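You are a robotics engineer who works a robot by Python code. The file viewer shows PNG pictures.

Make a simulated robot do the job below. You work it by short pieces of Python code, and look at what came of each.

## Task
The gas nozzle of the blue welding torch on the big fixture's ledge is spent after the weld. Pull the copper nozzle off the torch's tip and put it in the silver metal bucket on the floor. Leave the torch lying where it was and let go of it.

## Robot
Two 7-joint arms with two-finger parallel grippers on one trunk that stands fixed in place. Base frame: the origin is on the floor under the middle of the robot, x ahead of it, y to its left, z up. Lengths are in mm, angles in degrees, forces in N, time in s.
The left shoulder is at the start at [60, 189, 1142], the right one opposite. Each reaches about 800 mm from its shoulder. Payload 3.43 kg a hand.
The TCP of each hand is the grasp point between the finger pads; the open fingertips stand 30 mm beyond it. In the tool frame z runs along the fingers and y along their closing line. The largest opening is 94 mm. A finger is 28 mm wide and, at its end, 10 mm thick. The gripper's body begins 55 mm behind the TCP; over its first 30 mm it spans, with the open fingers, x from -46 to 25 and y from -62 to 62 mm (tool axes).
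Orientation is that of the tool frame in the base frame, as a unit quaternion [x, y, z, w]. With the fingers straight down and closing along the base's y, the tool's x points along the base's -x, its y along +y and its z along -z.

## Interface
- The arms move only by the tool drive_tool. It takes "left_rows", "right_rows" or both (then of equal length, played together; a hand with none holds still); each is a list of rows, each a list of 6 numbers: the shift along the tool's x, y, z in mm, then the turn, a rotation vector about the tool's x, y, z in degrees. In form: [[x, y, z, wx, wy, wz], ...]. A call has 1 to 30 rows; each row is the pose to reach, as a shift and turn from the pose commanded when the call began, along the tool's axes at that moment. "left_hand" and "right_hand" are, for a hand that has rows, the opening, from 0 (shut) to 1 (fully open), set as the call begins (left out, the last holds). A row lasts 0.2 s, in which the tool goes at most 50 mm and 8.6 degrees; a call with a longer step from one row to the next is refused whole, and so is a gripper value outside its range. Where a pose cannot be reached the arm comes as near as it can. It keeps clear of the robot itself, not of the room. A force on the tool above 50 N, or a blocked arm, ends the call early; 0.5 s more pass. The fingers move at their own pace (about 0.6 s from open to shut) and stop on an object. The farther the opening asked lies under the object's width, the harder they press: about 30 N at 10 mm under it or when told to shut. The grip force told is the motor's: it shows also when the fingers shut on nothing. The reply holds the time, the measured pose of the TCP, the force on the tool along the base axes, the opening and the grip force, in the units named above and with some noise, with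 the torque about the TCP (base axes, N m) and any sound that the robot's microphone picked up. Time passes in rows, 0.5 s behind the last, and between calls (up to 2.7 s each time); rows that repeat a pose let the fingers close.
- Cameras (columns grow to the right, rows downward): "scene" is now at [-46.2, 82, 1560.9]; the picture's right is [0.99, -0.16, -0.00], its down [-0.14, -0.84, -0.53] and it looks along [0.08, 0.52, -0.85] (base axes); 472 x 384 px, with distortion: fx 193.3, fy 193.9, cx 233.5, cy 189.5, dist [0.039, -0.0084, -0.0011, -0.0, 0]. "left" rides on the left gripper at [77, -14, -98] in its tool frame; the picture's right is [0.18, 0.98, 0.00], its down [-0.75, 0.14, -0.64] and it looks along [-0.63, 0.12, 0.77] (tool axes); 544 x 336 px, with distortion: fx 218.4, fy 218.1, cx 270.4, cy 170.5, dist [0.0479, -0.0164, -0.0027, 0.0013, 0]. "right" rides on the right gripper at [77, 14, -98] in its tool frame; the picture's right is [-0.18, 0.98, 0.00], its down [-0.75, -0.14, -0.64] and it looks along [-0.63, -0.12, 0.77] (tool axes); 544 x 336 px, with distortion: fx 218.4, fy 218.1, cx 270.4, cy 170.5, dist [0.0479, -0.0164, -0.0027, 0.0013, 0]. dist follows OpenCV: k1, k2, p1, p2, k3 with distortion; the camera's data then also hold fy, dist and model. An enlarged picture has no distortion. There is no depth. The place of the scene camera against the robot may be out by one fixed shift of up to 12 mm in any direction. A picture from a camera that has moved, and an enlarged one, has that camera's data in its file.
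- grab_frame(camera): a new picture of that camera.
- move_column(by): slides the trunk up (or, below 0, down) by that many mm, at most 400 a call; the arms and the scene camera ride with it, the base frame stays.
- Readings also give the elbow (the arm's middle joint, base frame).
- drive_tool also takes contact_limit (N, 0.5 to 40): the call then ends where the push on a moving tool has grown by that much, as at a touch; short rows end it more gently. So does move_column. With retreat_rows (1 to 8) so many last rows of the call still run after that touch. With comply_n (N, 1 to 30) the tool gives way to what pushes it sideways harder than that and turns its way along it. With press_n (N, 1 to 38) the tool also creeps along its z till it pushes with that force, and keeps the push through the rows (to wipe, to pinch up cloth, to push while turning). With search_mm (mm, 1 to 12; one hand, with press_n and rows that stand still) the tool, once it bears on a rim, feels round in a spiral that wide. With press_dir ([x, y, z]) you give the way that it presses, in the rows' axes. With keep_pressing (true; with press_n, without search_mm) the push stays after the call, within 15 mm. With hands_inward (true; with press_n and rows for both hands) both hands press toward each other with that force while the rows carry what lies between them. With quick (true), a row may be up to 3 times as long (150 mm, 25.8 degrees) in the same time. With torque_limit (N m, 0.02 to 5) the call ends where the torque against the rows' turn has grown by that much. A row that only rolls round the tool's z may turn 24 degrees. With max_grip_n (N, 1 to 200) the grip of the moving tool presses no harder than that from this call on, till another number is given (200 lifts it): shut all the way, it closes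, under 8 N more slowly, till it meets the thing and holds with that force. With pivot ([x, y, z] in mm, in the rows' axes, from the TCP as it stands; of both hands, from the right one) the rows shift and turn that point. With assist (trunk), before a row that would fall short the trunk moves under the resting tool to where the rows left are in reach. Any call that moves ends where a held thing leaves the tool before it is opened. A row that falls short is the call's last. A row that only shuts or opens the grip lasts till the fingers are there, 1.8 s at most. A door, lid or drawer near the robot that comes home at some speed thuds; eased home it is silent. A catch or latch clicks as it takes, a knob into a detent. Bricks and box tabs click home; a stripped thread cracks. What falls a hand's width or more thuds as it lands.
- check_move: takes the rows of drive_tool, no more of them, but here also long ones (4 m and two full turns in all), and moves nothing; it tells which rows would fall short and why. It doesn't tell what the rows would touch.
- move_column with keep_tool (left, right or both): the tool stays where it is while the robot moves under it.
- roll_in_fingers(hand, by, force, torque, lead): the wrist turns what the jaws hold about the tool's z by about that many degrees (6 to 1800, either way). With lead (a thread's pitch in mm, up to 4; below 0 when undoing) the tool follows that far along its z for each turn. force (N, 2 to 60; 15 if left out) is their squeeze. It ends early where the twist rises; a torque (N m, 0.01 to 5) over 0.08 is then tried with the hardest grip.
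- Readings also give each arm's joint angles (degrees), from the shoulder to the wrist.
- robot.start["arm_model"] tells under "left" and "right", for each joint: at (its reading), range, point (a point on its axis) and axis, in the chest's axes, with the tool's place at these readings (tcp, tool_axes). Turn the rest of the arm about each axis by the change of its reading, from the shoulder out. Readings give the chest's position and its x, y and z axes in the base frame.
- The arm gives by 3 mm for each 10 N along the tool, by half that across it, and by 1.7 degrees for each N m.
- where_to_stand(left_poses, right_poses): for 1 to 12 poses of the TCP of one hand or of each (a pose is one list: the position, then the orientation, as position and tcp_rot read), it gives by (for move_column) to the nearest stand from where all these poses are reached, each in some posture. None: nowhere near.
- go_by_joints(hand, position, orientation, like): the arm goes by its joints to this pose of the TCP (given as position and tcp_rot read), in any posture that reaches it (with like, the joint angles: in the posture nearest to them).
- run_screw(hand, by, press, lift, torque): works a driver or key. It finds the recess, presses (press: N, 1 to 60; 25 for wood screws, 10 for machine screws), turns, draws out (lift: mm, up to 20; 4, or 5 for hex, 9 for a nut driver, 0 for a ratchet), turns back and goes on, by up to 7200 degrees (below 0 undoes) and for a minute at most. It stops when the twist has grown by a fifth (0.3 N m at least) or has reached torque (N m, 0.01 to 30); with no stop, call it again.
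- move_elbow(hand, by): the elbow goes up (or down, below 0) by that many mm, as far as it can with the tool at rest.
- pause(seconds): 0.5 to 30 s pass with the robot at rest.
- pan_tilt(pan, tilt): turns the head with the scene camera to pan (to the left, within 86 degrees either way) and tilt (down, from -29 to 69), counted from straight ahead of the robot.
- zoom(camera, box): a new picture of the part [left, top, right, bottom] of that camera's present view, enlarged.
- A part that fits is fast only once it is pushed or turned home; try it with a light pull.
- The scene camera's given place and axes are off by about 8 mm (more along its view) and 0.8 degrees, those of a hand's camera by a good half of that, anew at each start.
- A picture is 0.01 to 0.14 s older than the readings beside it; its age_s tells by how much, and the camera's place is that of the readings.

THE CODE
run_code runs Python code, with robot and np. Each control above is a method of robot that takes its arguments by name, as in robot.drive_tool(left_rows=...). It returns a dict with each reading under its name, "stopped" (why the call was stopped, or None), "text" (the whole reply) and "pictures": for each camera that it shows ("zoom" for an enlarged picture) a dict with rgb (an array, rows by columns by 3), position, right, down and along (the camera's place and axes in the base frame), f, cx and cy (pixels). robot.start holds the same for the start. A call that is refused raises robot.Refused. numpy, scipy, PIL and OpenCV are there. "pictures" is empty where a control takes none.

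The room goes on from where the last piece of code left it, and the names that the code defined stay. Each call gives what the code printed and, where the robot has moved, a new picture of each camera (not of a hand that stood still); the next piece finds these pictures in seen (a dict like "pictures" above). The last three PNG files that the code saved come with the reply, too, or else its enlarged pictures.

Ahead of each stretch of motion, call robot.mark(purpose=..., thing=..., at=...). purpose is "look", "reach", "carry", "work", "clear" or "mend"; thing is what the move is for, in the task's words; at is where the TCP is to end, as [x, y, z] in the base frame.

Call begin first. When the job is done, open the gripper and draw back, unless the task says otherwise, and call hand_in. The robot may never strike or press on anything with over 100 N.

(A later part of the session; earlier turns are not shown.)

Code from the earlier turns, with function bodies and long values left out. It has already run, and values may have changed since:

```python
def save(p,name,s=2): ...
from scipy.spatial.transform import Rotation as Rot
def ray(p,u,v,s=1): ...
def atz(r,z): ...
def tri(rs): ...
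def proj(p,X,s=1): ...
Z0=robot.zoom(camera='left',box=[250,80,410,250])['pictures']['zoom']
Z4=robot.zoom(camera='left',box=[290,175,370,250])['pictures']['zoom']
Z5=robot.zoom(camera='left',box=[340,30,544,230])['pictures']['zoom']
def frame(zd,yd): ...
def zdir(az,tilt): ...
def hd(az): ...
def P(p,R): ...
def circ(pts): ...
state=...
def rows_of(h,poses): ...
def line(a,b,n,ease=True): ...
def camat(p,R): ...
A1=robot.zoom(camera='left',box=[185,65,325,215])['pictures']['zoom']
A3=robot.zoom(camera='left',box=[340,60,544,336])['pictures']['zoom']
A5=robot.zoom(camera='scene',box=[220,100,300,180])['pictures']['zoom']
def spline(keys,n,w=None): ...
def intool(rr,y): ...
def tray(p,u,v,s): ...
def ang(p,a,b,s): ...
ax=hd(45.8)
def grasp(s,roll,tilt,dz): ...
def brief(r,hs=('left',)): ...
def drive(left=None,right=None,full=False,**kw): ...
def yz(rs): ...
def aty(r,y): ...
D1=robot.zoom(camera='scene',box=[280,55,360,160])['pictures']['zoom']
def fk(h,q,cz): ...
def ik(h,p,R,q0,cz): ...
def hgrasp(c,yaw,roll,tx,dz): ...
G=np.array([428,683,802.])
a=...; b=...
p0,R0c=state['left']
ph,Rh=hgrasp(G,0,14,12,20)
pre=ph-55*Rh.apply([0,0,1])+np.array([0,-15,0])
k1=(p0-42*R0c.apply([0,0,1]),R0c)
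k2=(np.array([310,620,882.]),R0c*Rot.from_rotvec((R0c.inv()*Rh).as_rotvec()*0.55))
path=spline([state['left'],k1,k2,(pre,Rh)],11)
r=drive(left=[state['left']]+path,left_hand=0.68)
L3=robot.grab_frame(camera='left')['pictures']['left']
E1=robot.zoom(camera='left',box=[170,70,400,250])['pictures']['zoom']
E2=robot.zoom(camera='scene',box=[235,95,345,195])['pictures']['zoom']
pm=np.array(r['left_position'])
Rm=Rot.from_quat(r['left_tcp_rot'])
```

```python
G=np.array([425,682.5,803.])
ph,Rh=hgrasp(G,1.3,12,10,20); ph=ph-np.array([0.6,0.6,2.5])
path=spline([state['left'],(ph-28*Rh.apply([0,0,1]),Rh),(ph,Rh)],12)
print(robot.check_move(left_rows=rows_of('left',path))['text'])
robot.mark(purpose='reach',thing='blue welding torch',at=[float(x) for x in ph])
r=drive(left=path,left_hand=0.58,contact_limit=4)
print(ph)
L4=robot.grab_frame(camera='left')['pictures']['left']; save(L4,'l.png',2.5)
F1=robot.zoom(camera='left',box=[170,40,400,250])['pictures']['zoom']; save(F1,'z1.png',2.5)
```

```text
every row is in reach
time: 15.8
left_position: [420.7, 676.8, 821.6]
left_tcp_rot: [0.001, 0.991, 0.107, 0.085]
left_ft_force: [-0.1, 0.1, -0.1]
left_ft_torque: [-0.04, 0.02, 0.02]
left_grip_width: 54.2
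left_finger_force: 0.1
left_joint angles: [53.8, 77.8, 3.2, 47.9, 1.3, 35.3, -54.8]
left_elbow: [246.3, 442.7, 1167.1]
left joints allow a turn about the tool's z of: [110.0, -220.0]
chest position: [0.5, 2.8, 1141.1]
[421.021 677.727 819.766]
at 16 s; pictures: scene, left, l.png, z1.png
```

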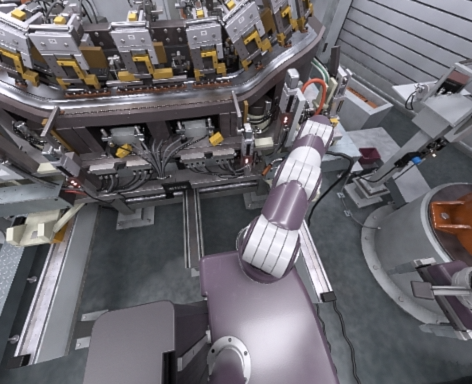

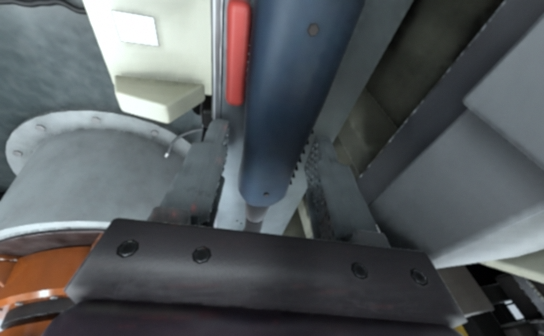

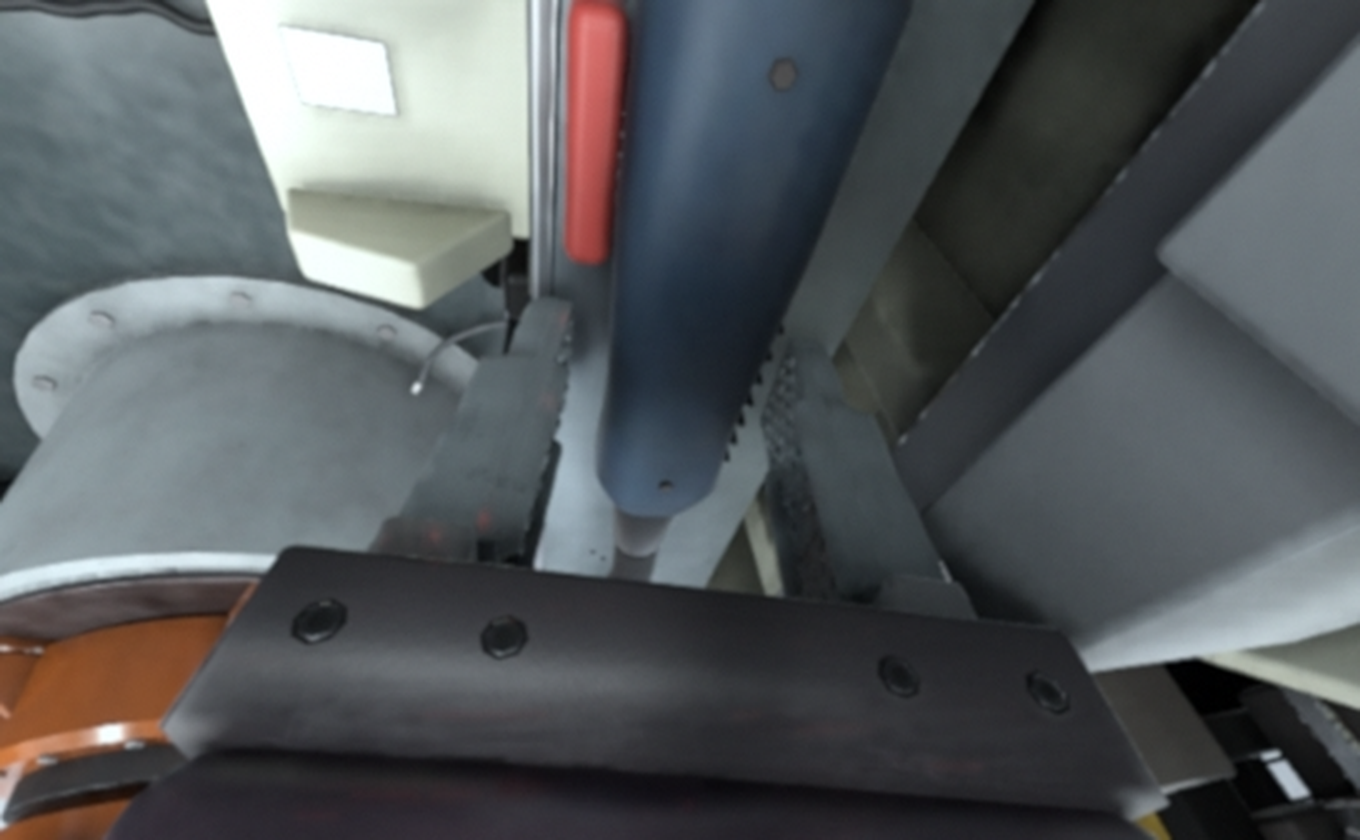

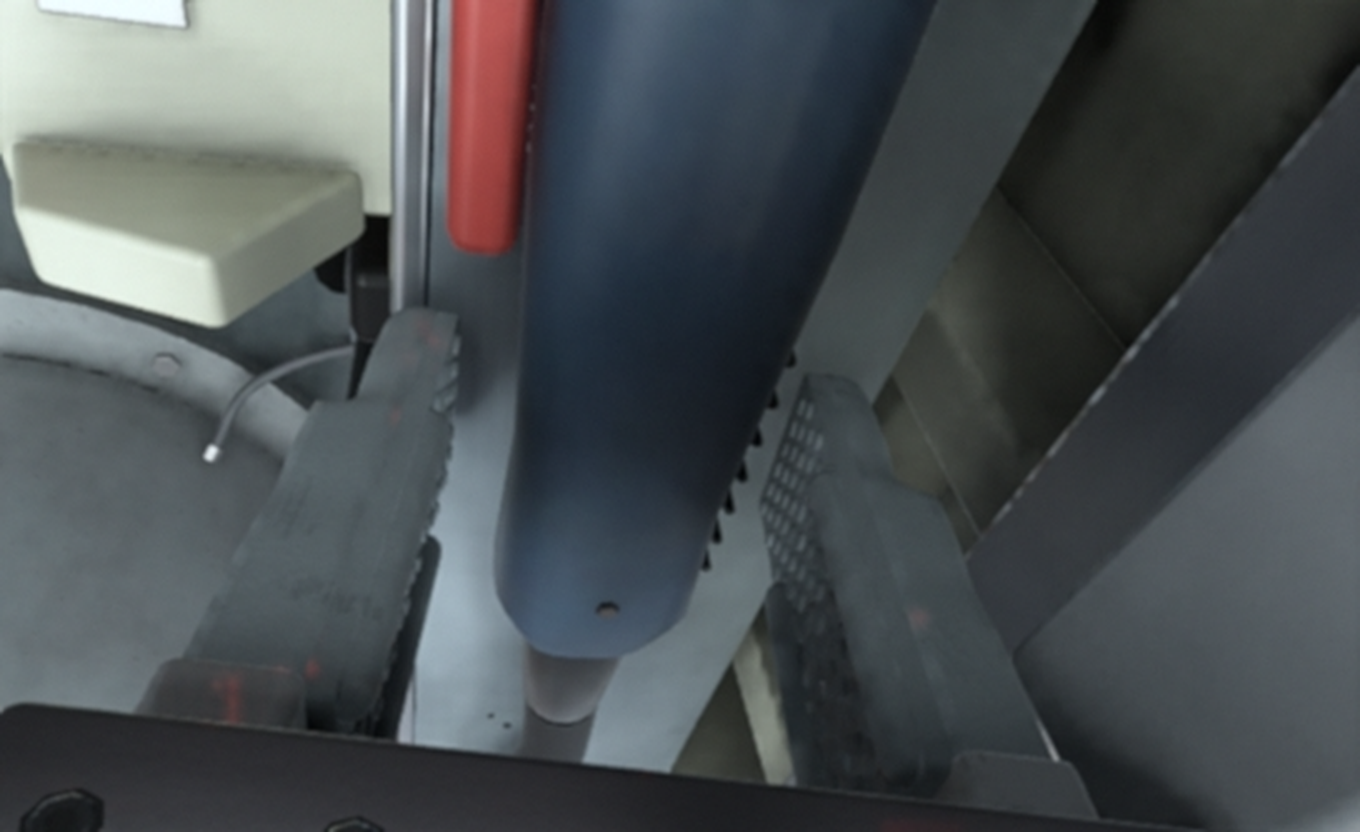

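```python
pm=np.array(r['left_position']);Rm=Rot.from_quat(r['left_tcp_rot']);print(Rm.inv().apply(F1['position']-pm))
s1=tri([ray(E1,674,343,2.5),ray(F1,607,609,2.5)]);s2=tri([ray(L3,805,21,2.5),ray(L4,783,75,2.5)]);tg_=tri([ray(L3,657,172,2.5),ray(L4,588,264,2.5)])
print(s1,s2,tg_);print([Rm.inv().apply(x[0]-pm) for x in (s1,s2,tg_)])
print('holes',tri([ray(E1,537,513,2.5),ray(F1,491,716,2.5)]),tri([ray(E1,552,525,2.5),ray(F1,507,725,2.5)]))
print('back edge',yz([ray(E1,980,0,2.5),ray(F1,1095,0,2.5)]))
# circle through silhouettes
rs=[(ray(E1,595,110,2.5),1),(ray(E1,820,120,2.5),-1),(ray(F1,518,380,2.5),1),(ray(F1,770,390,2.5),-1)]
A=[];b=[]
for (o,d),sg in rs:
    n=np.array([-d[2],d[1]]);n/=np.linalg.norm(n);A.append([n[0],n[1],-sg]);b.append(n@o[1:])
c=np.linalg.lstsq(np.array(A),np.array(b),rcond=None)[0];print('handle y,z,r',c,Rm.inv().apply(np.array([425,c[0],c[1]])-pm))
print('front tip',pm+Rm.apply([10,-32,30]),pm+Rm.apply([10,-32,27]))
```

```text
[ 77.471 -14.336 -98.959]
(array([452.291, 681.265, 821.444]), [1.1175287454882215, 1.117528745488538]) (array([344.145, 666.466, 848.017]), [0.8125536820492982, 0.8125536820493245]) (array([390.88 , 655.699, 809.933]), [0.8065073737894506, 0.8065073737895585])
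[array([-31.019,   3.819,   6.421]), array([ 70.8  ,  -3.255, -40.523]), array([ 30.925, -22.61 ,   1.737])]
holes (array([554.733, 672.339, 789.424]), [0.9915825369084779, 0.9915825369085483]) (array([562.052, 677.657, 789.027]), [1.0819575289321721, 1.0819575289320953])
back edge (array([757.803, 760.275]), array([0., 0.]))
handle y,z,r [677.746 815.282  16.852] [-3.157 -0.486  7.008]
front tip [416.419 652.086 784.252] [415.914 651.451 787.14 ]
at 16 s; pictures: none, as the robot has not moved
```

```python
r=drive(left=[state['left']],left_hand=0.0)
home=(state['left'][0].copy(),state['left'][1])
F2=robot.zoom(camera='left',box=[170,40,400,250])['pictures']['zoom']; save(F2,'z1.png',2.5)
F3=robot.zoom(camera='scene',box=[235,95,345,195])['pictures']['zoom']; save(F3,'z2.png',2.5)
print('mouth',atz(ray(E2,331,762,2.5),795))
```

```text
time: 17.4
left_position: [420.5, 676.9, 821.4]
left_tcp_rot: [-0.002, 0.991, 0.107, 0.085]
left_ft_force: [0.4, 0.9, 0.6]
left_mean force: [-0.38, -0.14, 0.09]
left_ft_torque: [0.05, -0.1, -0.04]
left_grip_width: 36.4
left_finger_force: 29.8
left_joint angles: [53.8, 77.7, 3.3, 48.0, 1.2, 35.2, -54.5]
left_elbow: [246.3, 442.7, 1167.1]
left joints allow a turn about the tool's z of: [110.0, -220.0]
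chest position: [3.0, 2.9, 1142.1]
mouth [183.865 609.199 795.   ]
at 17 s; pictures: scene, left, z1.png, z2.png
```

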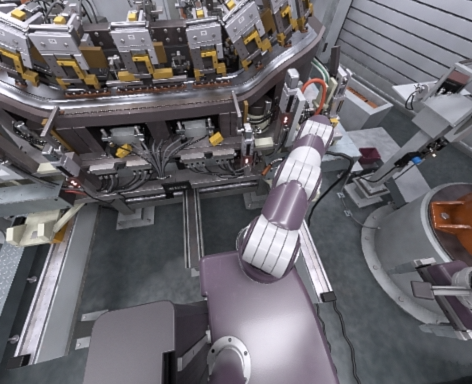

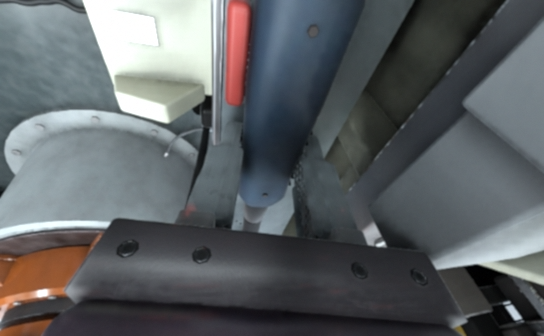

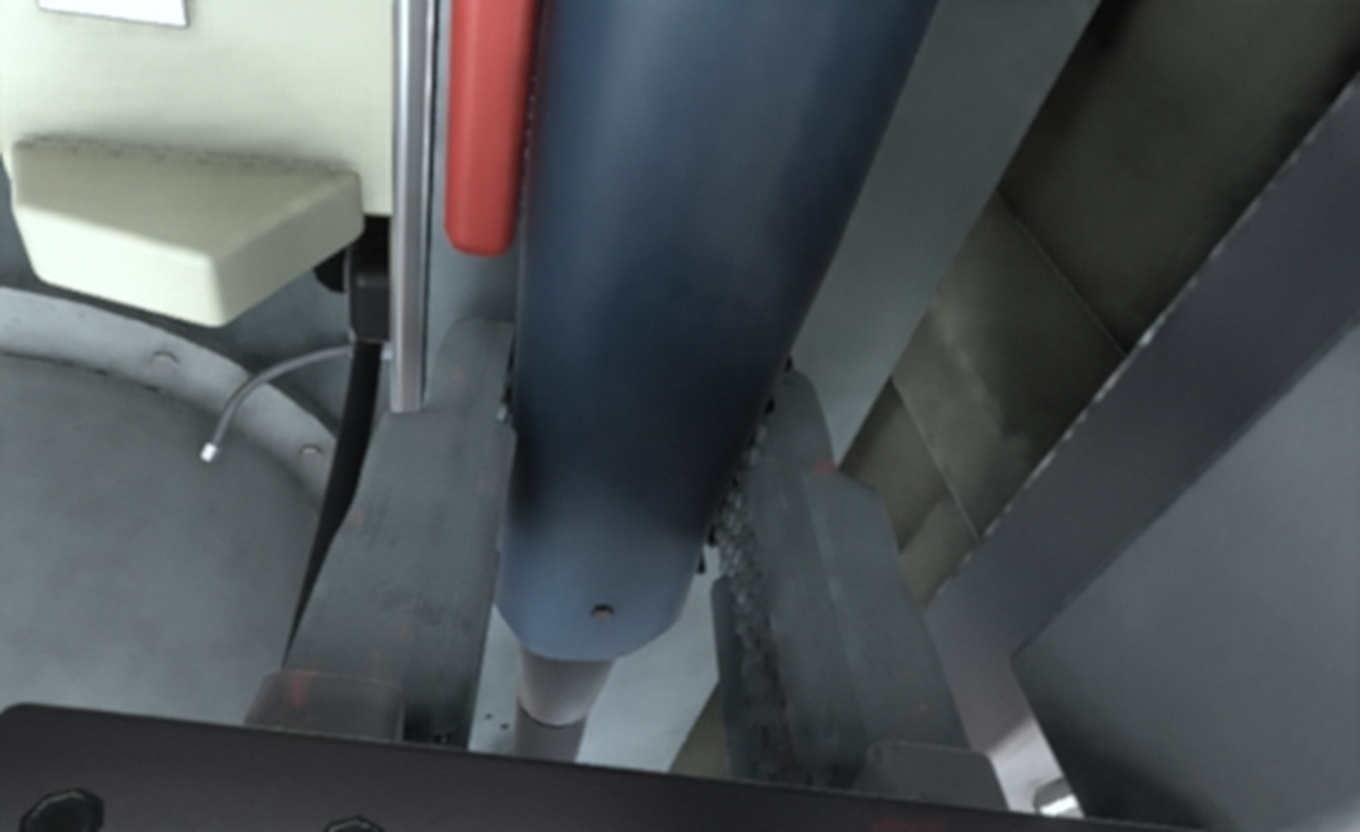

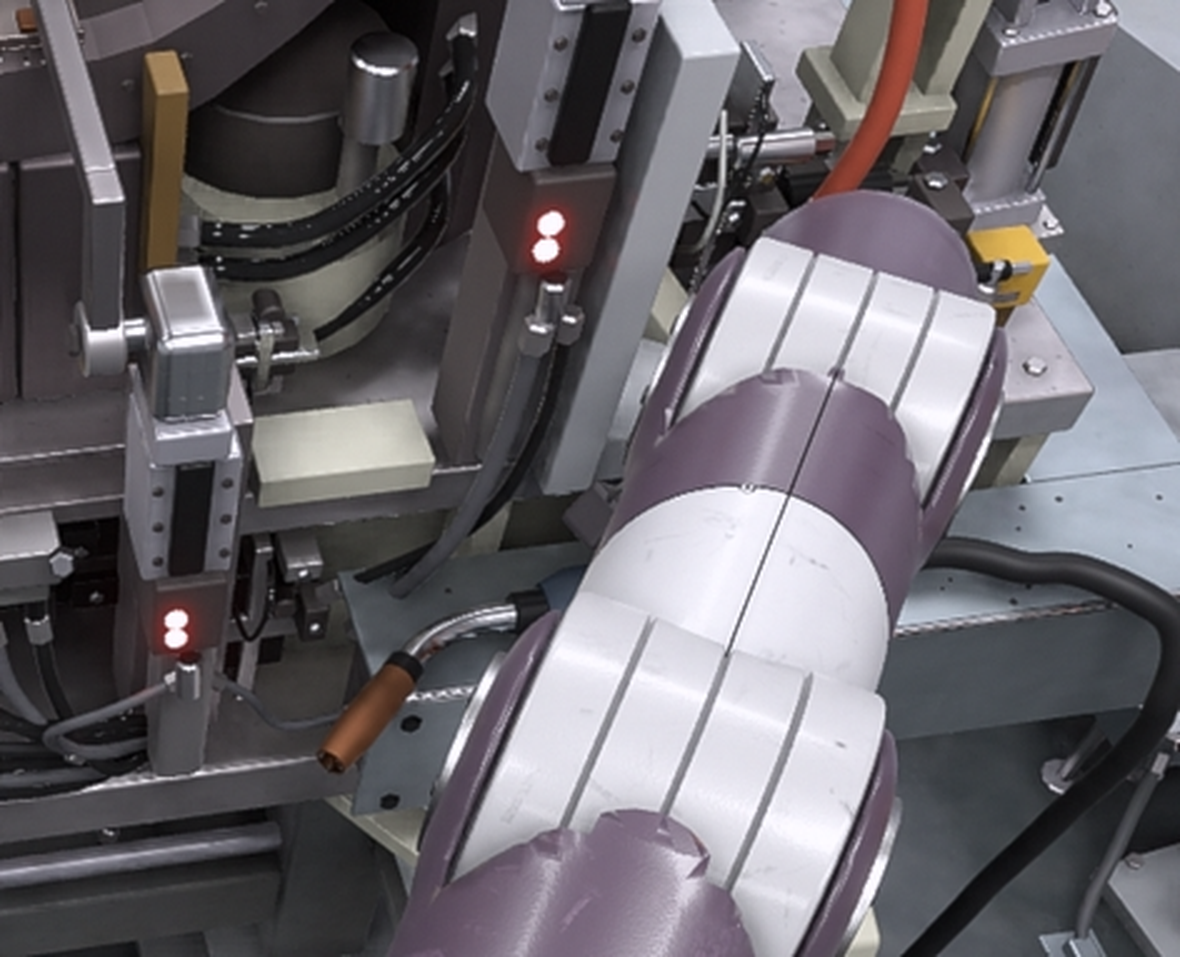

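```python
p0,R0c=home
def tpose(G2,yaw):
    Y=Rot.from_euler('z',yaw,degrees=True);return np.array(G2,float)+Y.apply(p0-G),Y*R0c
hold=tpose([452,615,845],38)
path=spline([state['left'],tpose(G+[0,-9,28],1),tpose([437,645,843],18),hold],13)
print(robot.check_move(left_rows=rows_of('left',path))['text'])
robot.mark(purpose='carry',thing='blue welding torch',at=[float(x) for x in hold[0]])
r=drive(left=path)
H1=robot.zoom(camera='left',box=[170,40,400,250])['pictures']['zoom']; save(H1,'z1.png',2)
H2=robot.zoom(camera='scene',box=[255,120,385,240])['pictures']['zoom']; save(H2,'z2.png',2.5)
H3=robot.zoom(camera='right',box=[340,20,544,260])['pictures']['zoom']; save(H3,'z3.png',2)
```

```text
every row is in reach
time: 20.4
left_position: [451.8, 609.0, 865.0]
left_tcp_rot: [-0.319, 0.938, 0.128, 0.047]
left_ft_force: [0.0, -1.5, -6.9]
left_ft_torque: [0.01, -0.02, -0.34]
left_grip_width: 36.4
left_finger_force: 30.0
left_joint angles: [43.1, 65.2, 8.5, 58.1, -18.1, 38.4, 7.9]
left_elbow: [282.7, 396.9, 1220.3]
left joints allow a turn about the tool's z of: [180.0, -160.0]
chest position: [2.0, 3.4, 1141.8]
at 20 s; pictures: scene, left, z1.png, z2.png, z3.png
```

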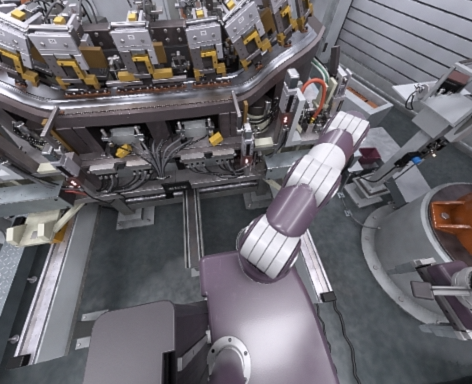

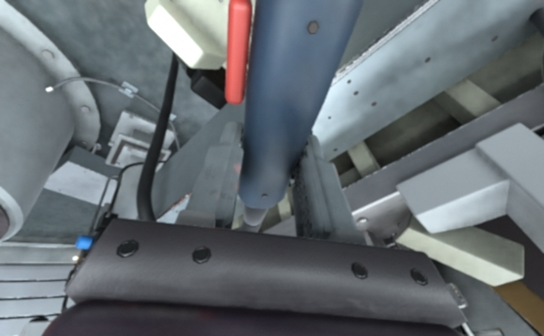

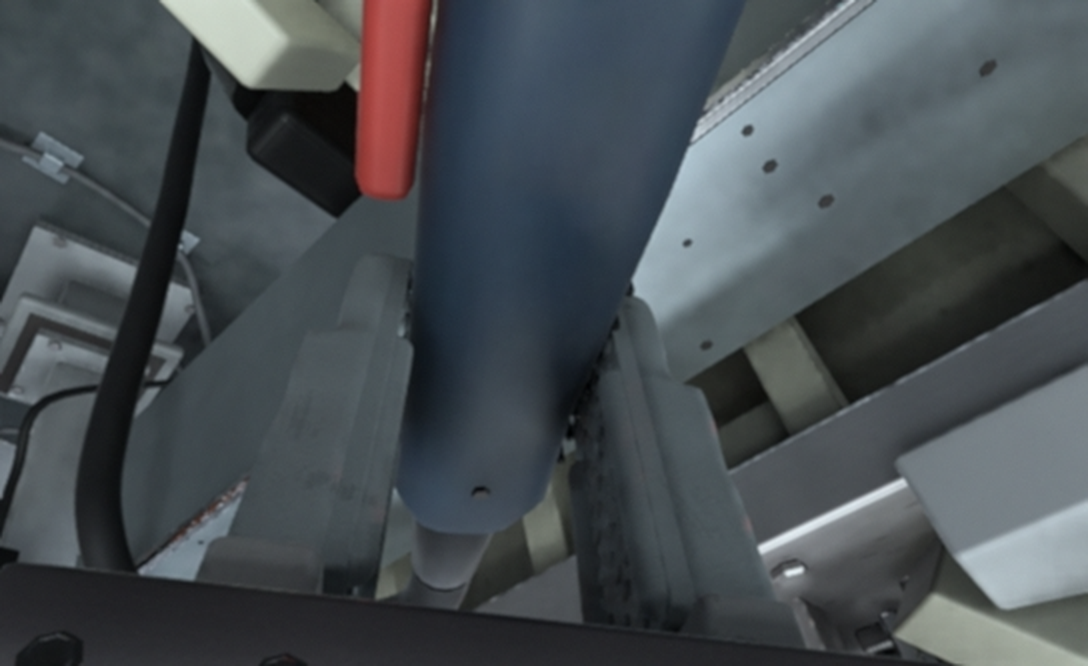

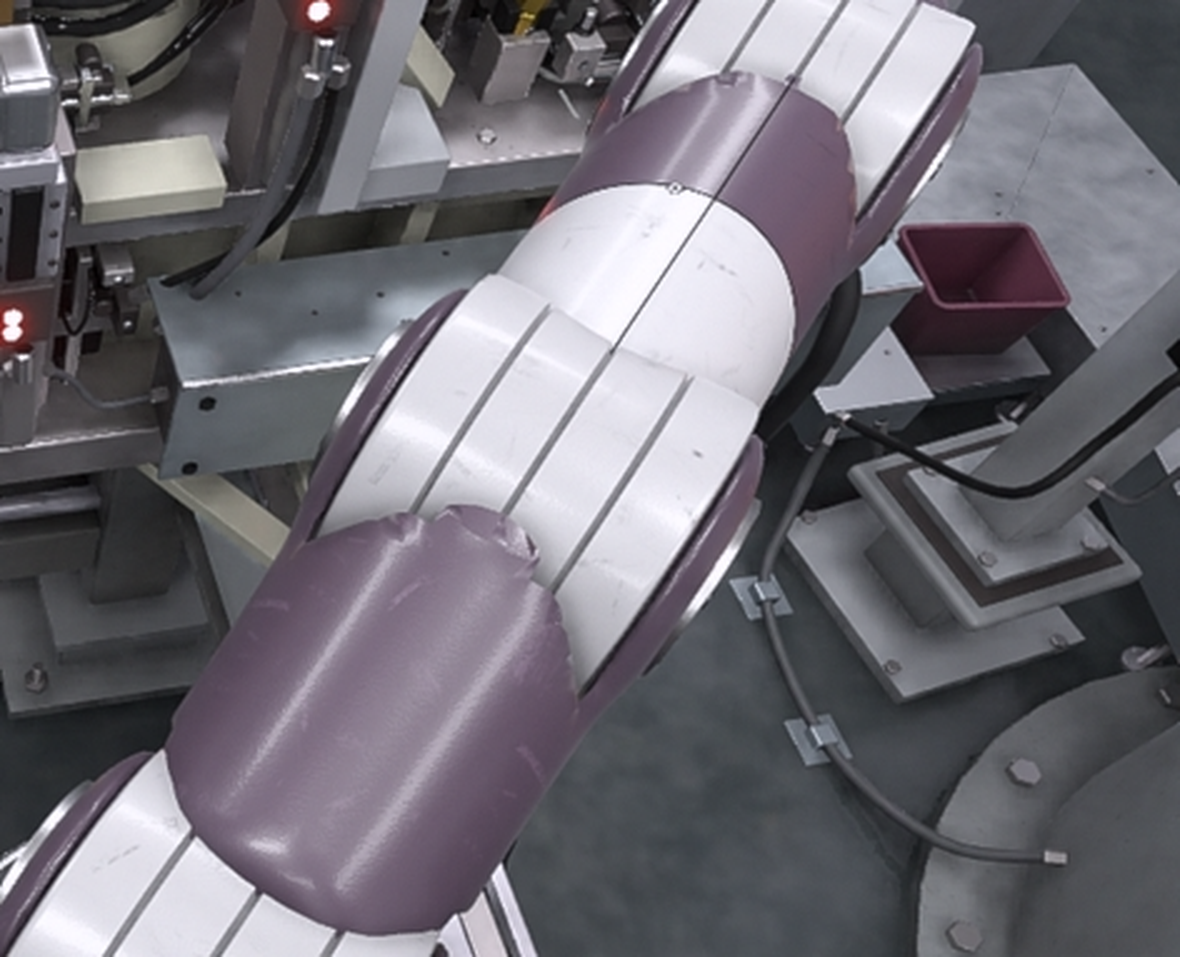

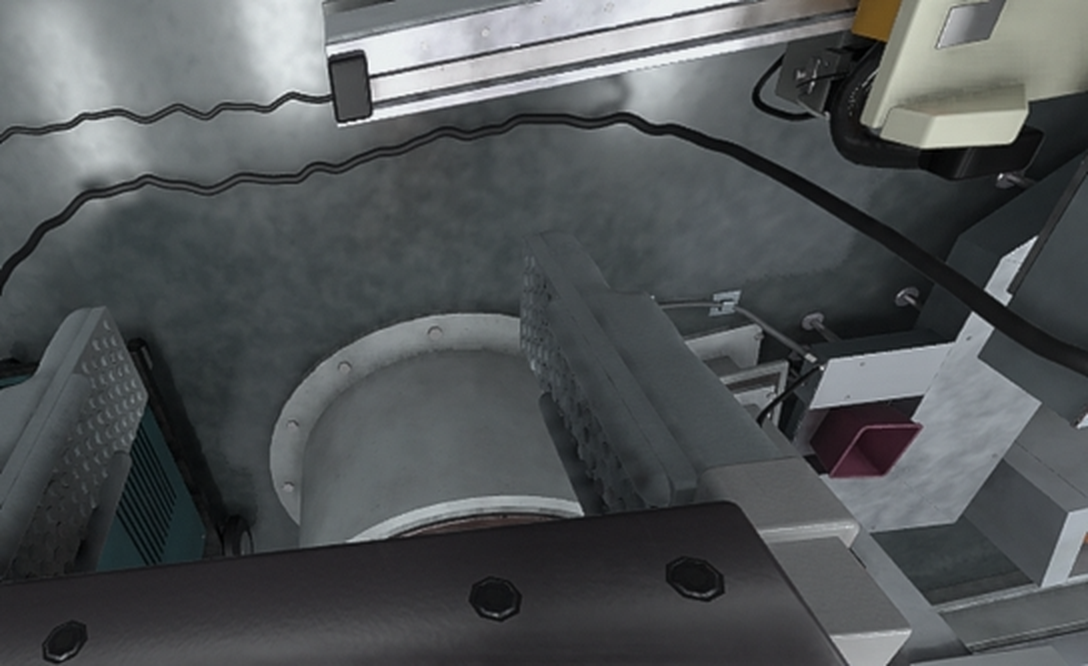

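```python
Y=Rot.from_euler('z',38,degrees=True)
mo=np.array([452,615,845.])+Y.apply([-226,-73,-5]);a2=Y.apply(ax);print(mo,a2)
Rr=frame(a2,[0,0,1]);prer=mo-85*a2
qr=np.array(r['right_joint angles'])
q1,e=ik('right',prer,Rr,np.array([-55,80,25,60,-33,-75,100.]),1142);print(q1,e)
for s in np.linspace(0,1,11):
    p,R,J=fk('right',qr+(q1-qr)*s,1142);print(round(s,1),p.round(),R.apply([0,0,1]),J[5].round(),round(np.linalg.norm(p+R.apply([0,0,30])-mo)))
print(robot.check_move(right_rows=rows_of('right',[fk('right',qr+(q1-qr)*s,1142)[:2] for s in np.linspace(0,1,17)[1:]]+[(mo+12*a2,Rr)]))['text'])
```

```text
[318.853 418.336 840.   ] [0.108 0.994 0.   ]
[-54.517  77.597  27.494  62.64  -29.863 -79.228  96.094] 0.0004258294437817682
0.0 [ 345.   50. 1090.] [ 0.001  0.002 -1.   ] [ 345.   50. 1300.] 430
0.1 [ 386.   90. 1055.] [ 0.143  0.081 -0.986] [ 357.   73. 1262.] 382
0.2 [ 420.  131. 1023.] [ 0.265  0.18  -0.947] [ 365.   94. 1222.] 339
0.3 [443. 174. 992.] [ 0.359  0.297 -0.885] [ 369.  113. 1178.] 299
0.4 [455. 216. 963.] [ 0.42   0.426 -0.802] [ 369.  129. 1133.] 261
0.5 [455. 255. 936.] [ 0.443  0.559 -0.701] [ 365.  141. 1085.] 223
0.6 [444. 289. 912.] [ 0.428  0.689 -0.584] [ 356.  148. 1036.] 184
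0.7 [422. 316. 889.] [ 0.38   0.806 -0.454] [344. 151. 987.] 143
0.8 [390. 334. 870.] [ 0.304  0.9   -0.312] [328. 149. 939.] 101
0.9 [352. 340. 853.] [ 0.209  0.965 -0.16 ] [309. 142. 891.] 64
1.0 [310. 334. 840.] [ 0.108  0.994 -0.   ] [287. 130. 845.] 55
right hand would fall short: row 17 (row 17: the arm would meet the robot's body; short by 22.0 mm and 0.0 degrees; the last pose is in reach with the trunk moved by -50.0 mm; with assist the robot looks for a place from which the rows are in reach)
at 20 s; pictures: scene
```

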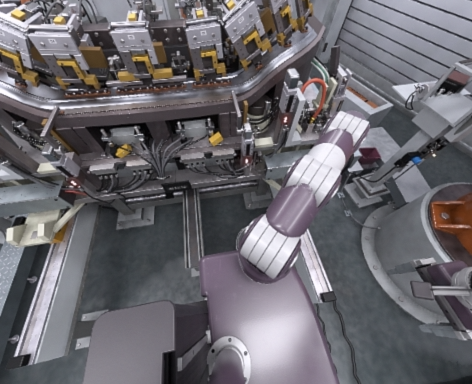

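```python
robot.mark(purpose='reach',thing='copper nozzle',at=[float(x) for x in prer])
r=robot.move_column(by=-80,keep_tool='left');print(r['text'])
state['right']=(np.array(r['right_position'],float),Rot.from_quat(r['right_tcp_rot']))
cz=r['chest position'][2]
qr=np.array(r['right_joint angles'])
q1,e=ik('right',prer,Rr,q1,cz);print(q1,e,fk('right',qr,cz)[0])
ss=np.linspace(0,1,17)[1:];ss=0.5*ss+0.5*(3*ss**2-2*ss**3)
rpath=[fk('right',qr+(q1-qr)*s,cz)[:2] for s in ss]
print([ (round(np.linalg.norm(b[0]-a[0])),round(np.degrees((a[1].inv()*b[1]).magnitude()),1)) for a,b in zip([state['right']]+rpath,rpath)])
print(robot.check_move(right_rows=rows_of('right',rpath+[(mo+15*a2,Rr),(mo-80*a2,Rr)]))['text'])
```

```text
time: 22.2
left_position: [451.3, 609.0, 865.6]
left_tcp_rot: [-0.319, 0.938, 0.128, 0.047]
left_ft_force: [1.1, -1.3, -7.6]
left_ft_torque: [-0.03, -0.05, -0.37]
left_grip_width: 36.4
left_finger_force: 30.0
left_joint angles: [43.1, 57.9, 3.7, 63.7, -15.9, 44.7, 4.9]
left_elbow: [272.0, 389.3, 1191.9]
right_position: [346.3, 52.0, 1012.8]
right_tcp_rot: [-0.001, 1.0, -0.001, -0.001]
right_ft_force: [-0.5, -0.4, -1.0]
right_ft_torque: [0.02, 0.02, 0.01]
right_grip_width: 93.9
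right_finger_force: 0.0
right_joint angles: [-40.0, 9.8, 17.2, 98.1, 0.0, 54.9, 40.0]
right_elbow: [157.9, -103.3, 1346.6]
trunk travel left (down, up): [-634.0, 356.0]
chest position: [2.6, 2.1, 1062.9]
chest axes: [[1.0, 0.0, -0.0021], [0.0, 1.0, -0.0024], [0.0021, 0.0024, 1.0]]
head pan, tilt: [80.7, 58.2]
[-54.523  61.41   29.924  75.922 -29.902 -78.816  96.334] 0.0009688810318901964 [ 345.005   50.062 1008.588]
[(23, np.float64(3.8)), (27, np.float64(4.5)), (31, np.float64(5.3)), (34, np.float64(6.0)), (35, np.float64(6.5)), (35, np.float64(7.0)), (34, np.float64(7.4)), (32, np.float64(7.7)), (31, np.float64(8.0)), (29, np.float64(8.1)), (27, np.float64(8.2)), (25, np.float64(8.0)), (23, np.float64(7.6)), (21, np.float64(6.9)), (18, np.float64(6.0)), (14, np.float64(4.8))]
every row is in reach
at 22 s; pictures: scene, right
```

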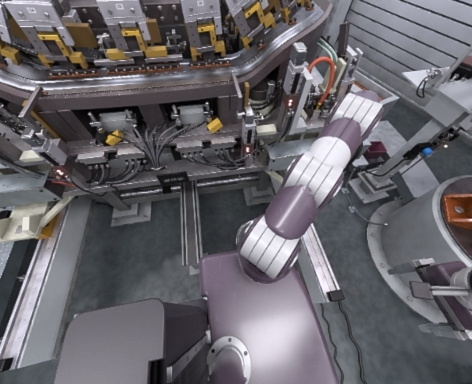

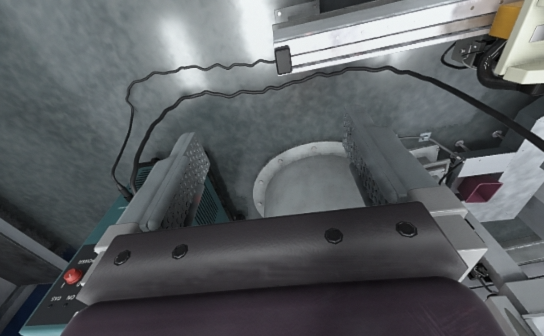

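```python
robot.mark(purpose='reach',thing='copper nozzle',at=[float(x) for x in prer])
r=drive(right=rpath,right_hand=0.55)
N0=robot.grab_frame(camera='right')['pictures']['right']; save(N0,'r.png',2.5)
u,v=proj(N0,mo+30*a2);print(u,v)
N1=robot.zoom(camera='right',box=[int(u-70),max(0,int(v-50)),int(u+70),max(0,int(v-50))+100])['pictures']['zoom']; save(N1,'z1.png',2.5)
```

```text
time: 26.5
left_position: [450.9, 608.7, 866.5]
left_tcp_rot: [-0.321, 0.937, 0.128, 0.047]
left_ft_force: [-0.7, -2.0, -6.7]
left_ft_torque: [0.0, -0.01, -0.36]
left_grip_width: 36.4
left_finger_force: 30.2
left_joint angles: [43.0, 56.2, 6.7, 62.0, -15.9, 45.0, 5.0]
left_elbow: [272.2, 386.8, 1190.5]
right_position: [308.9, 333.0, 842.0]
right_tcp_rot: [0.038, 0.707, 0.705, 0.04]
right_ft_force: [0.2, 0.1, 0.0]
right_ft_torque: [-0.01, 0.0, -0.02]
right_grip_width: 51.9
right_finger_force: 0.0
right_joint angles: [-54.6, 60.4, 31.9, 74.9, -29.5, -78.9, 96.0]
right_elbow: [231.1, 50.8, 1100.7]
right joints allow a turn about the tool's z of: [70.0, -270.0]
chest position: [2.9, 3.1, 1063.6]
269.45487733862416 91.59268982951411
at 27 s; pictures: scene, right, r.png, z1.png
```

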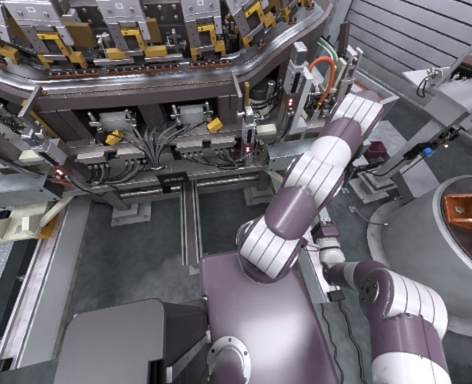

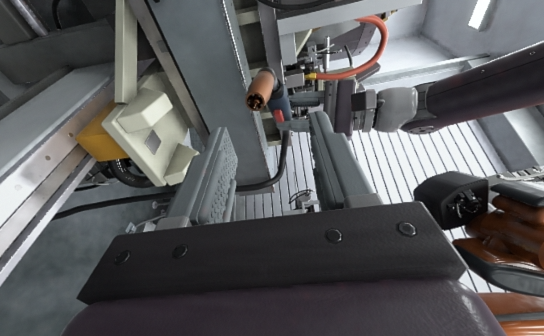

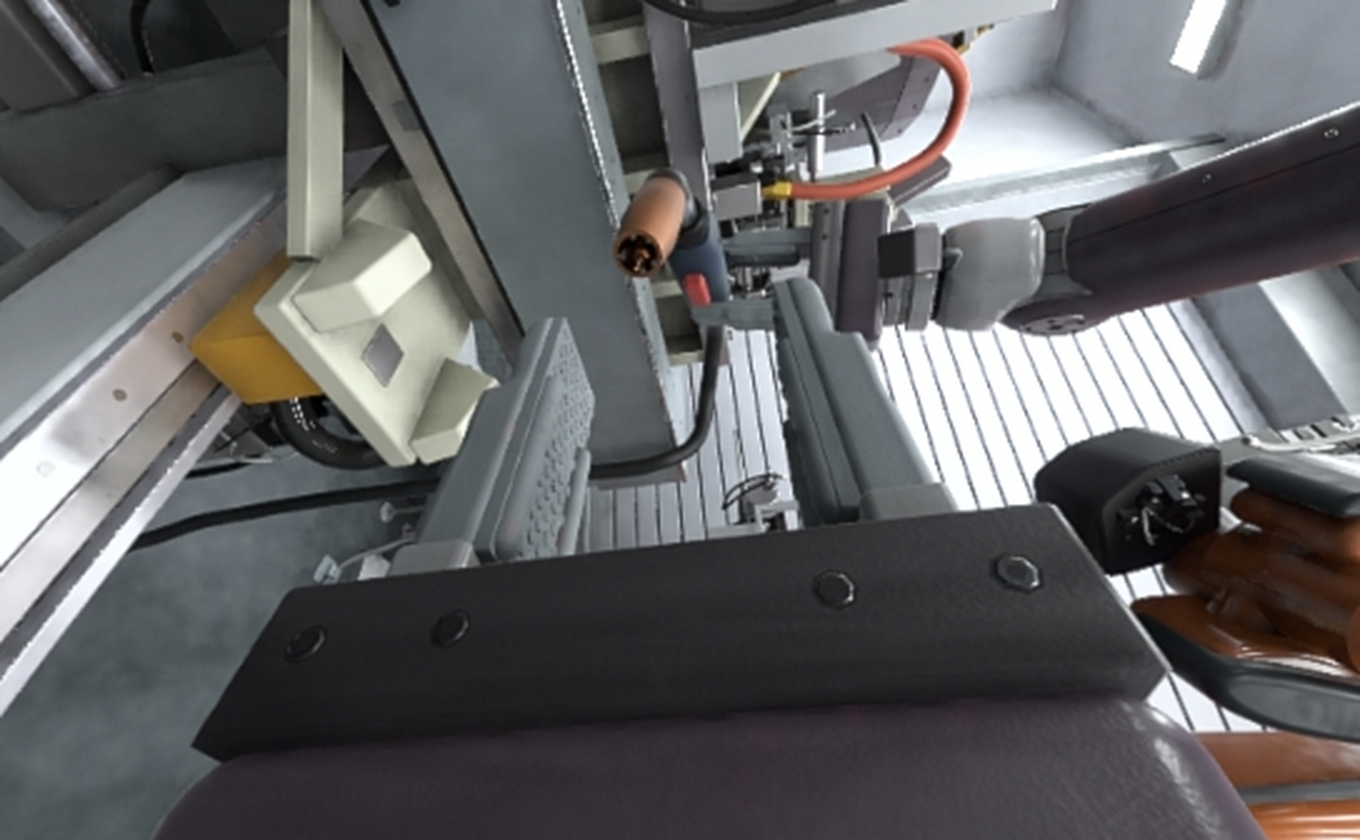

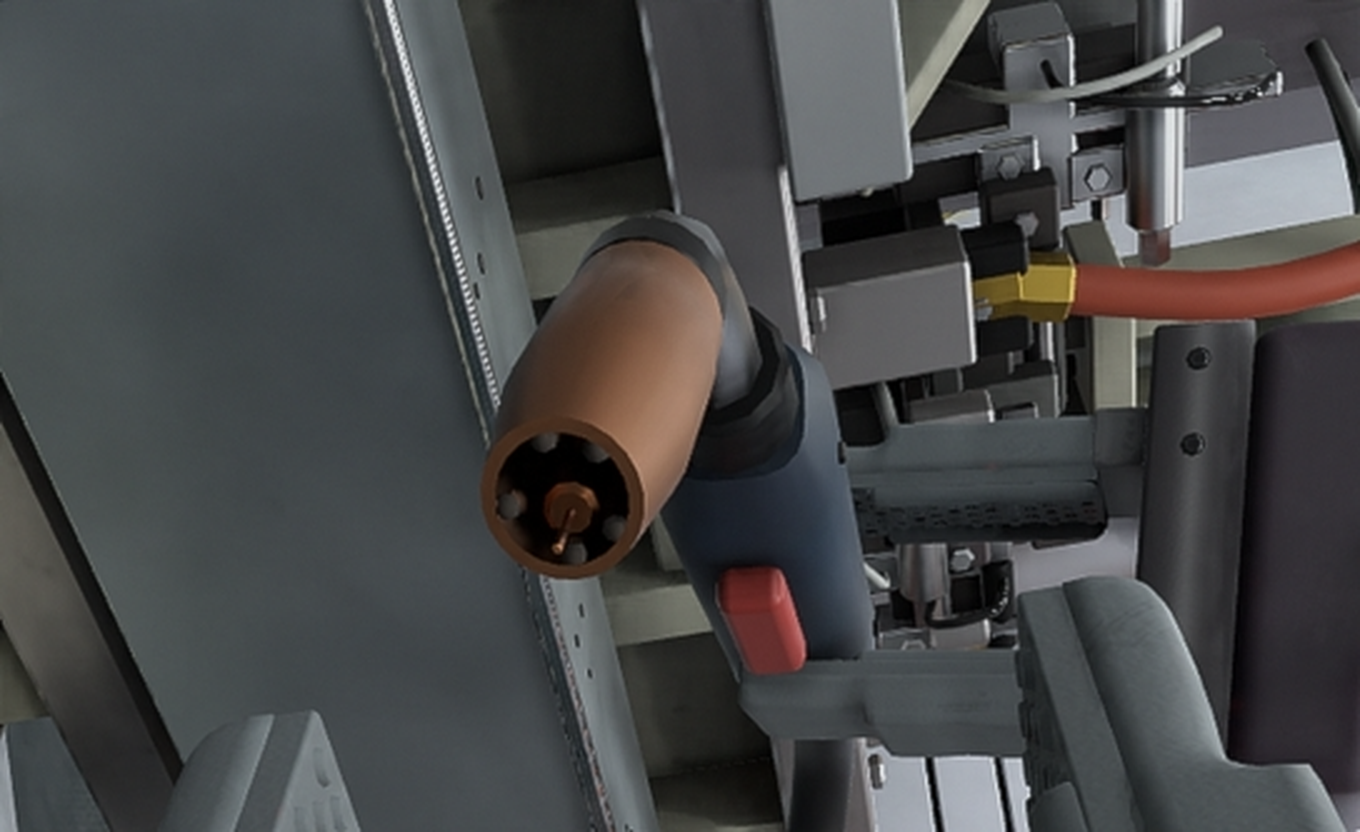

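```python
pm=np.array(r['right_position']);Rm=Rot.from_quat(r['right_tcp_rot']);print(Rm.inv().apply(N1['position']-pm))
am=ang(N1,(481,499),(644,497),2.5)
o,d=ray(N1,562.5,498.5,2.5)
o2,d2=ray(N1,645,318,2.5)
for D in (16.7,17.0,17.5):
    M1=o+d*D/am
    from scipy.optimize import brentq
    t=brentq(lambda t:np.linalg.norm(o2+d2*t-M1)-69.5*D/16.8,D/am,400);M2=o2+d2*t
    a_=(M2-M1)/np.linalg.norm(M2-M1)
    print(D,M1,M2,a_,'tool',Rm.inv().apply(M1-pm),Rm.inv().apply(M2-pm))
print('trigger',Y.apply(np.array([391,656,810.])-G)+[452,615,846.],proj(N1,Y.apply(np.array([391,656,810.])-G)+[452,615,846.],2.5))
```

```text
[ 76.768  14.371 -96.787]
16.7 [314.729 420.32  828.272] [327.347 487.99  834.142] [0.183 0.98  0.085] tool [  3.865 -13.484  87.467] [ -1.24   -7.445 156.099]
17.0 [316.397 423.464 827.766] [329.241 492.35  833.743] [0.183 0.98  0.085] tool [  2.555 -13.984  90.777] [ -2.641  -7.837 160.642]
17.5 [319.176 428.704 826.924] [332.398 499.616 833.076] [0.183 0.98  0.085] tool [  0.372 -14.818  96.293] [ -4.977  -8.49  168.213]
trigger [441.523 573.185 853.   ] [846.128 656.093]
at 27 s; pictures: none, as the robot has not moved
```

```python
off=state['right'][0]-pm
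a3=np.array([0.16,0.985,0.07]);a3/=np.linalg.norm(a3)
M1=np.array([315.2,421.2,828.2])+off
Rr2=frame(a3,[0,0,1]);pgr=M1+18*a3
path=spline([state['right'],(M1-40*a3,Rr2),(pgr,Rr2)],9)
print(robot.check_move(right_rows=rows_of('right',path+[(pgr-100*a3,Rr2)]))['text'])
robot.mark(purpose='reach',thing='copper nozzle',at=[float(x) for x in pgr])
r=drive(right=path)
N2=robot.zoom(camera='right',box=[170,75,370,225])['pictures']['zoom']; save(N2,'z1.png',2.5)
```

```text
every row is in reach
time: 28.8
left_position: [451.0, 608.7, 866.4]
left_tcp_rot: [-0.319, 0.938, 0.128, 0.047]
left_ft_force: [0.2, -0.8, -8.1]
left_ft_torque: [0.03, -0.06, -0.32]
left_grip_width: 36.4
left_finger_force: 29.9
left_joint angles: [43.0, 56.2, 6.7, 62.1, -16.0, 45.0, 5.1]
left_elbow: [269.2, 386.5, 1193.7]
right_position: [319.4, 439.4, 828.7]
right_tcp_rot: [0.056, 0.679, 0.729, 0.06]
right_ft_force: [0.4, 0.5, 0.2]
right_ft_torque: [-0.03, -0.03, 0.06]
right_grip_width: 51.9
right_finger_force: 0.1
right_joint angles: [-62.1, 81.1, 17.8, 49.7, -20.5, -64.6, 100.4]
right_elbow: [205.4, 84.5, 1029.7]
right joints allow a turn about the tool's z of: [70.0, -270.0]
chest position: [2.9, 3.4, 1063.6]
at 29 s; pictures: scene, right, z1.png
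```

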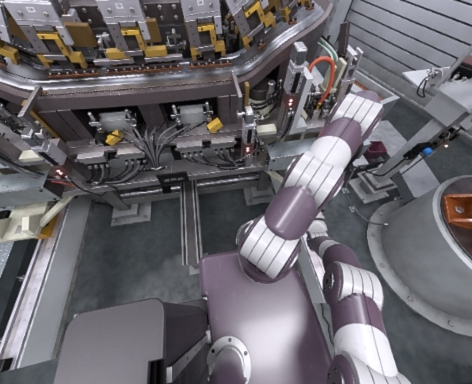

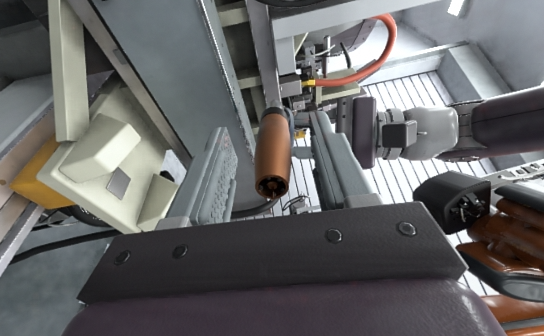

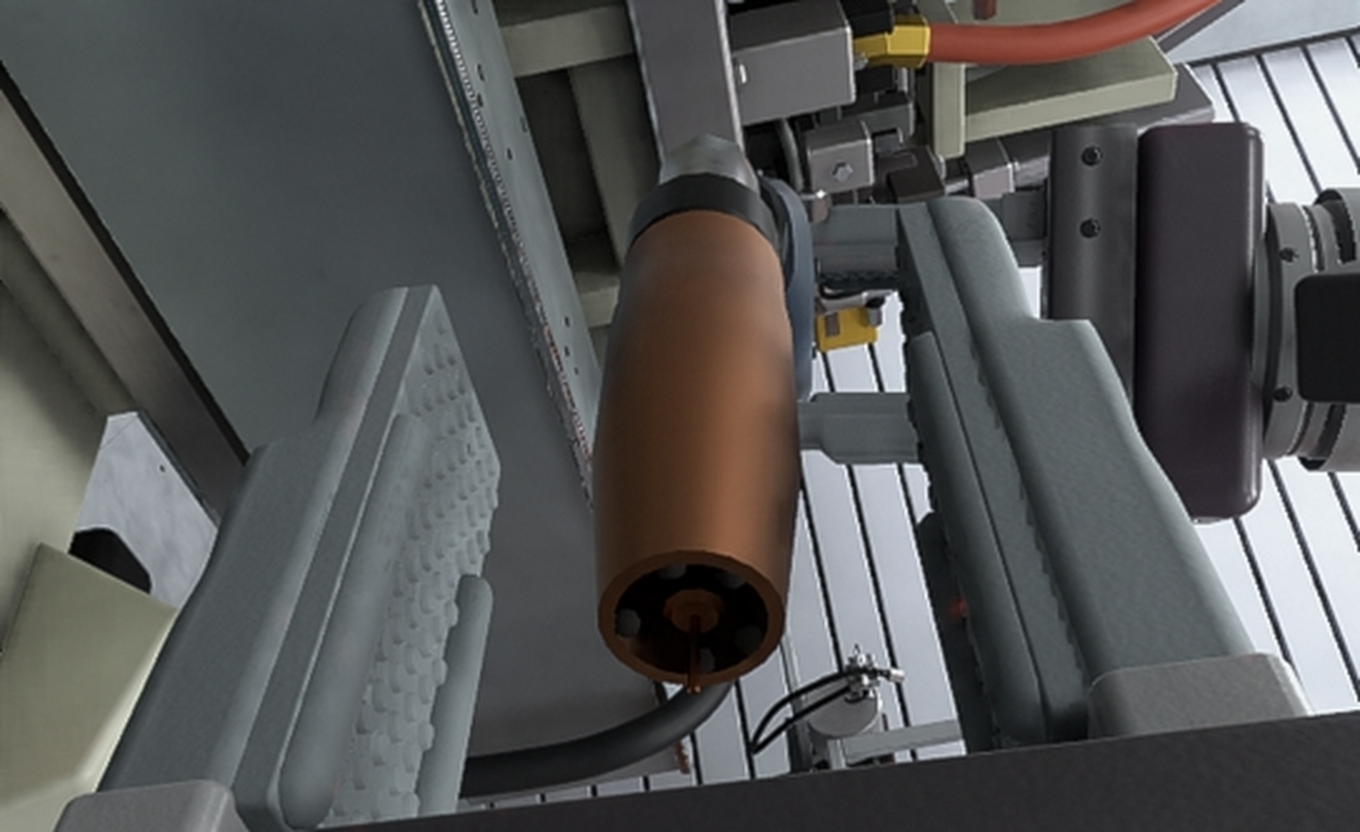

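```python
pm=np.array(r['right_position']);Rm=Rot.from_quat(r['right_tcp_rot']);print(Rm.inv().apply(N2['position']-pm))
m=tri([ray(N1,562.5,498.5,2.5),ray(N2,692,616,2.5)]);re_=tri([ray(N1,645,318,2.5),ray(N2,704,283,2.5)]);w=tri([ray(N1,558,549,2.5),ray(N2,694,689,2.5)])
for x in (m,re_,w): print(x,Rm.inv().apply(x[0]-pm))
am2=ang(N2,(598,618),(786,612),2.5);print(am*np.linalg.norm(m[0]-N1['position']),am2*np.linalg.norm(m[0]-N2['position']),np.linalg.norm(m[0]-re_[0]))
o,d=ray(N2,692,616,2.5);o2,d2=ray(N2,704,283,2.5)
for D in (16.7,17,17.5):
    A_=o+d*D/am2;t=brentq(lambda t:np.linalg.norm(o2+d2*t-A_)-69.5*D/16.8,D/am2,400);B_=o2+d2*t;print(D,Rm.inv().apply(A_-pm),Rm.inv().apply(B_-pm))
for uv in ((437,287),(500,470)): print(intool(ray(N2,*uv,2.5),-26.5))
```

```text
[ 78.149  14.235 -98.872]
(array([315.572, 421.916, 828.035]), [0.020028946929160543, 0.020028946929129116]) [  0.914   0.605 -17.877]
(array([324.717, 481.852, 834.588]), [0.12058748161861436, 0.12058748161881491]) [ 1.703  2.841 43.06 ]
(array([317.397, 415.206, 827.279]), [0.06466451887159383, 0.06466451887147713]) [ -1.984   0.299 -24.235]
16.8519013099785 17.323659052035122 60.98319376916267
16.7 [  3.697   1.114 -20.788] [-1.07   2.315 48.123]
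17 [  2.359   0.878 -19.386] [-2.493  2.101 50.763]
17.5 [  0.13    0.485 -17.048] [-4.865  1.744 55.164]
[ 15.326 -26.5    27.35 ]
[-11.138 -26.5    26.573]
at 29 s; pictures: none, as the robot has not moved
```

```python
pgr=pgr+Rr2.apply([0,1.2,0])
r=drive(right=[(pgr,Rr2)]*2,right_hand=0.0)
robot.mark(purpose='work',thing='copper nozzle',at=[float(x) for x in pgr-16*a3])
r=drive(right=line(state['right'],(pgr-16*a3,Rr2),6,ease=False),contact_limit=28)
N3=robot.zoom(camera='right',box=[170,75,370,225])['pictures']['zoom']; save(N3,'z1.png',2.5)
H4=robot.zoom(camera='left',box=[170,40,400,250])['pictures']['zoom']; save(H4,'z2.png',2)
```

```text
time: 29.2
left_position: [451.1, 608.8, 866.4]
left_tcp_rot: [-0.321, 0.937, 0.126, 0.046]
left_ft_force: [0.8, -0.7, -7.5]
left_ft_torque: [-0.06, -0.05, -0.32]
left_grip_width: 36.4
left_finger_force: 30.1
left_joint angles: [43.0, 56.3, 6.6, 61.9, -15.7, 45.2, 4.8]
left_elbow: [271.1, 387.7, 1193.0]
right_position: [319.5, 439.8, 829.2]
right_tcp_rot: [0.057, 0.679, 0.73, 0.06]
right_ft_force: [-0.4, -1.7, -0.4]
right_ft_torque: [0.19, -0.1, 0.01]
right_grip_width: 19.9
right_finger_force: 30.1
right_joint angles: [-62.1, 81.0, 17.7, 49.7, -20.5, -64.5, 100.5]
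right_elbow: [205.4, 84.5, 1029.7]
right joints allow a turn about the tool's z of: [70.0, -270.0]
chest position: [2.9, 3.4, 1063.6]
time: 30.7
left_position: [448.9, 604.4, 863.5]
left_tcp_rot: [-0.331, 0.935, 0.123, 0.037]
left_ft_force: [-6.2, -14.1, -7.7]
left_ft_torque: [-0.38, 0.11, 0.15]
left_grip_width: 36.5
left_finger_force: 29.5
left_joint angles: [42.8, 56.3, 6.7, 62.1, -15.7, 46.2, 6.3]
left_elbow: [273.2, 385.6, 1191.3]
right_position: [319.7, 429.4, 830.9]
right_tcp_rot: [0.059, 0.678, 0.73, 0.062]
right_ft_force: [7.8, 12.2, 0.5]
right_ft_torque: [-0.02, 0.0, -0.13]
right_grip_width: 19.9
right_finger_force: 29.7
right_joint angles: [-61.6, 78.5, 19.8, 52.5, -20.3, -66.8, 99.7]
right_elbow: [205.8, 83.1, 1038.2]
right joints allow a turn about the tool's z of: [70.0, -270.0]
chest position: [3.0, 3.3, 1063.6]
at 31 s; pictures: scene, right, left, z1.png, z2.png
```

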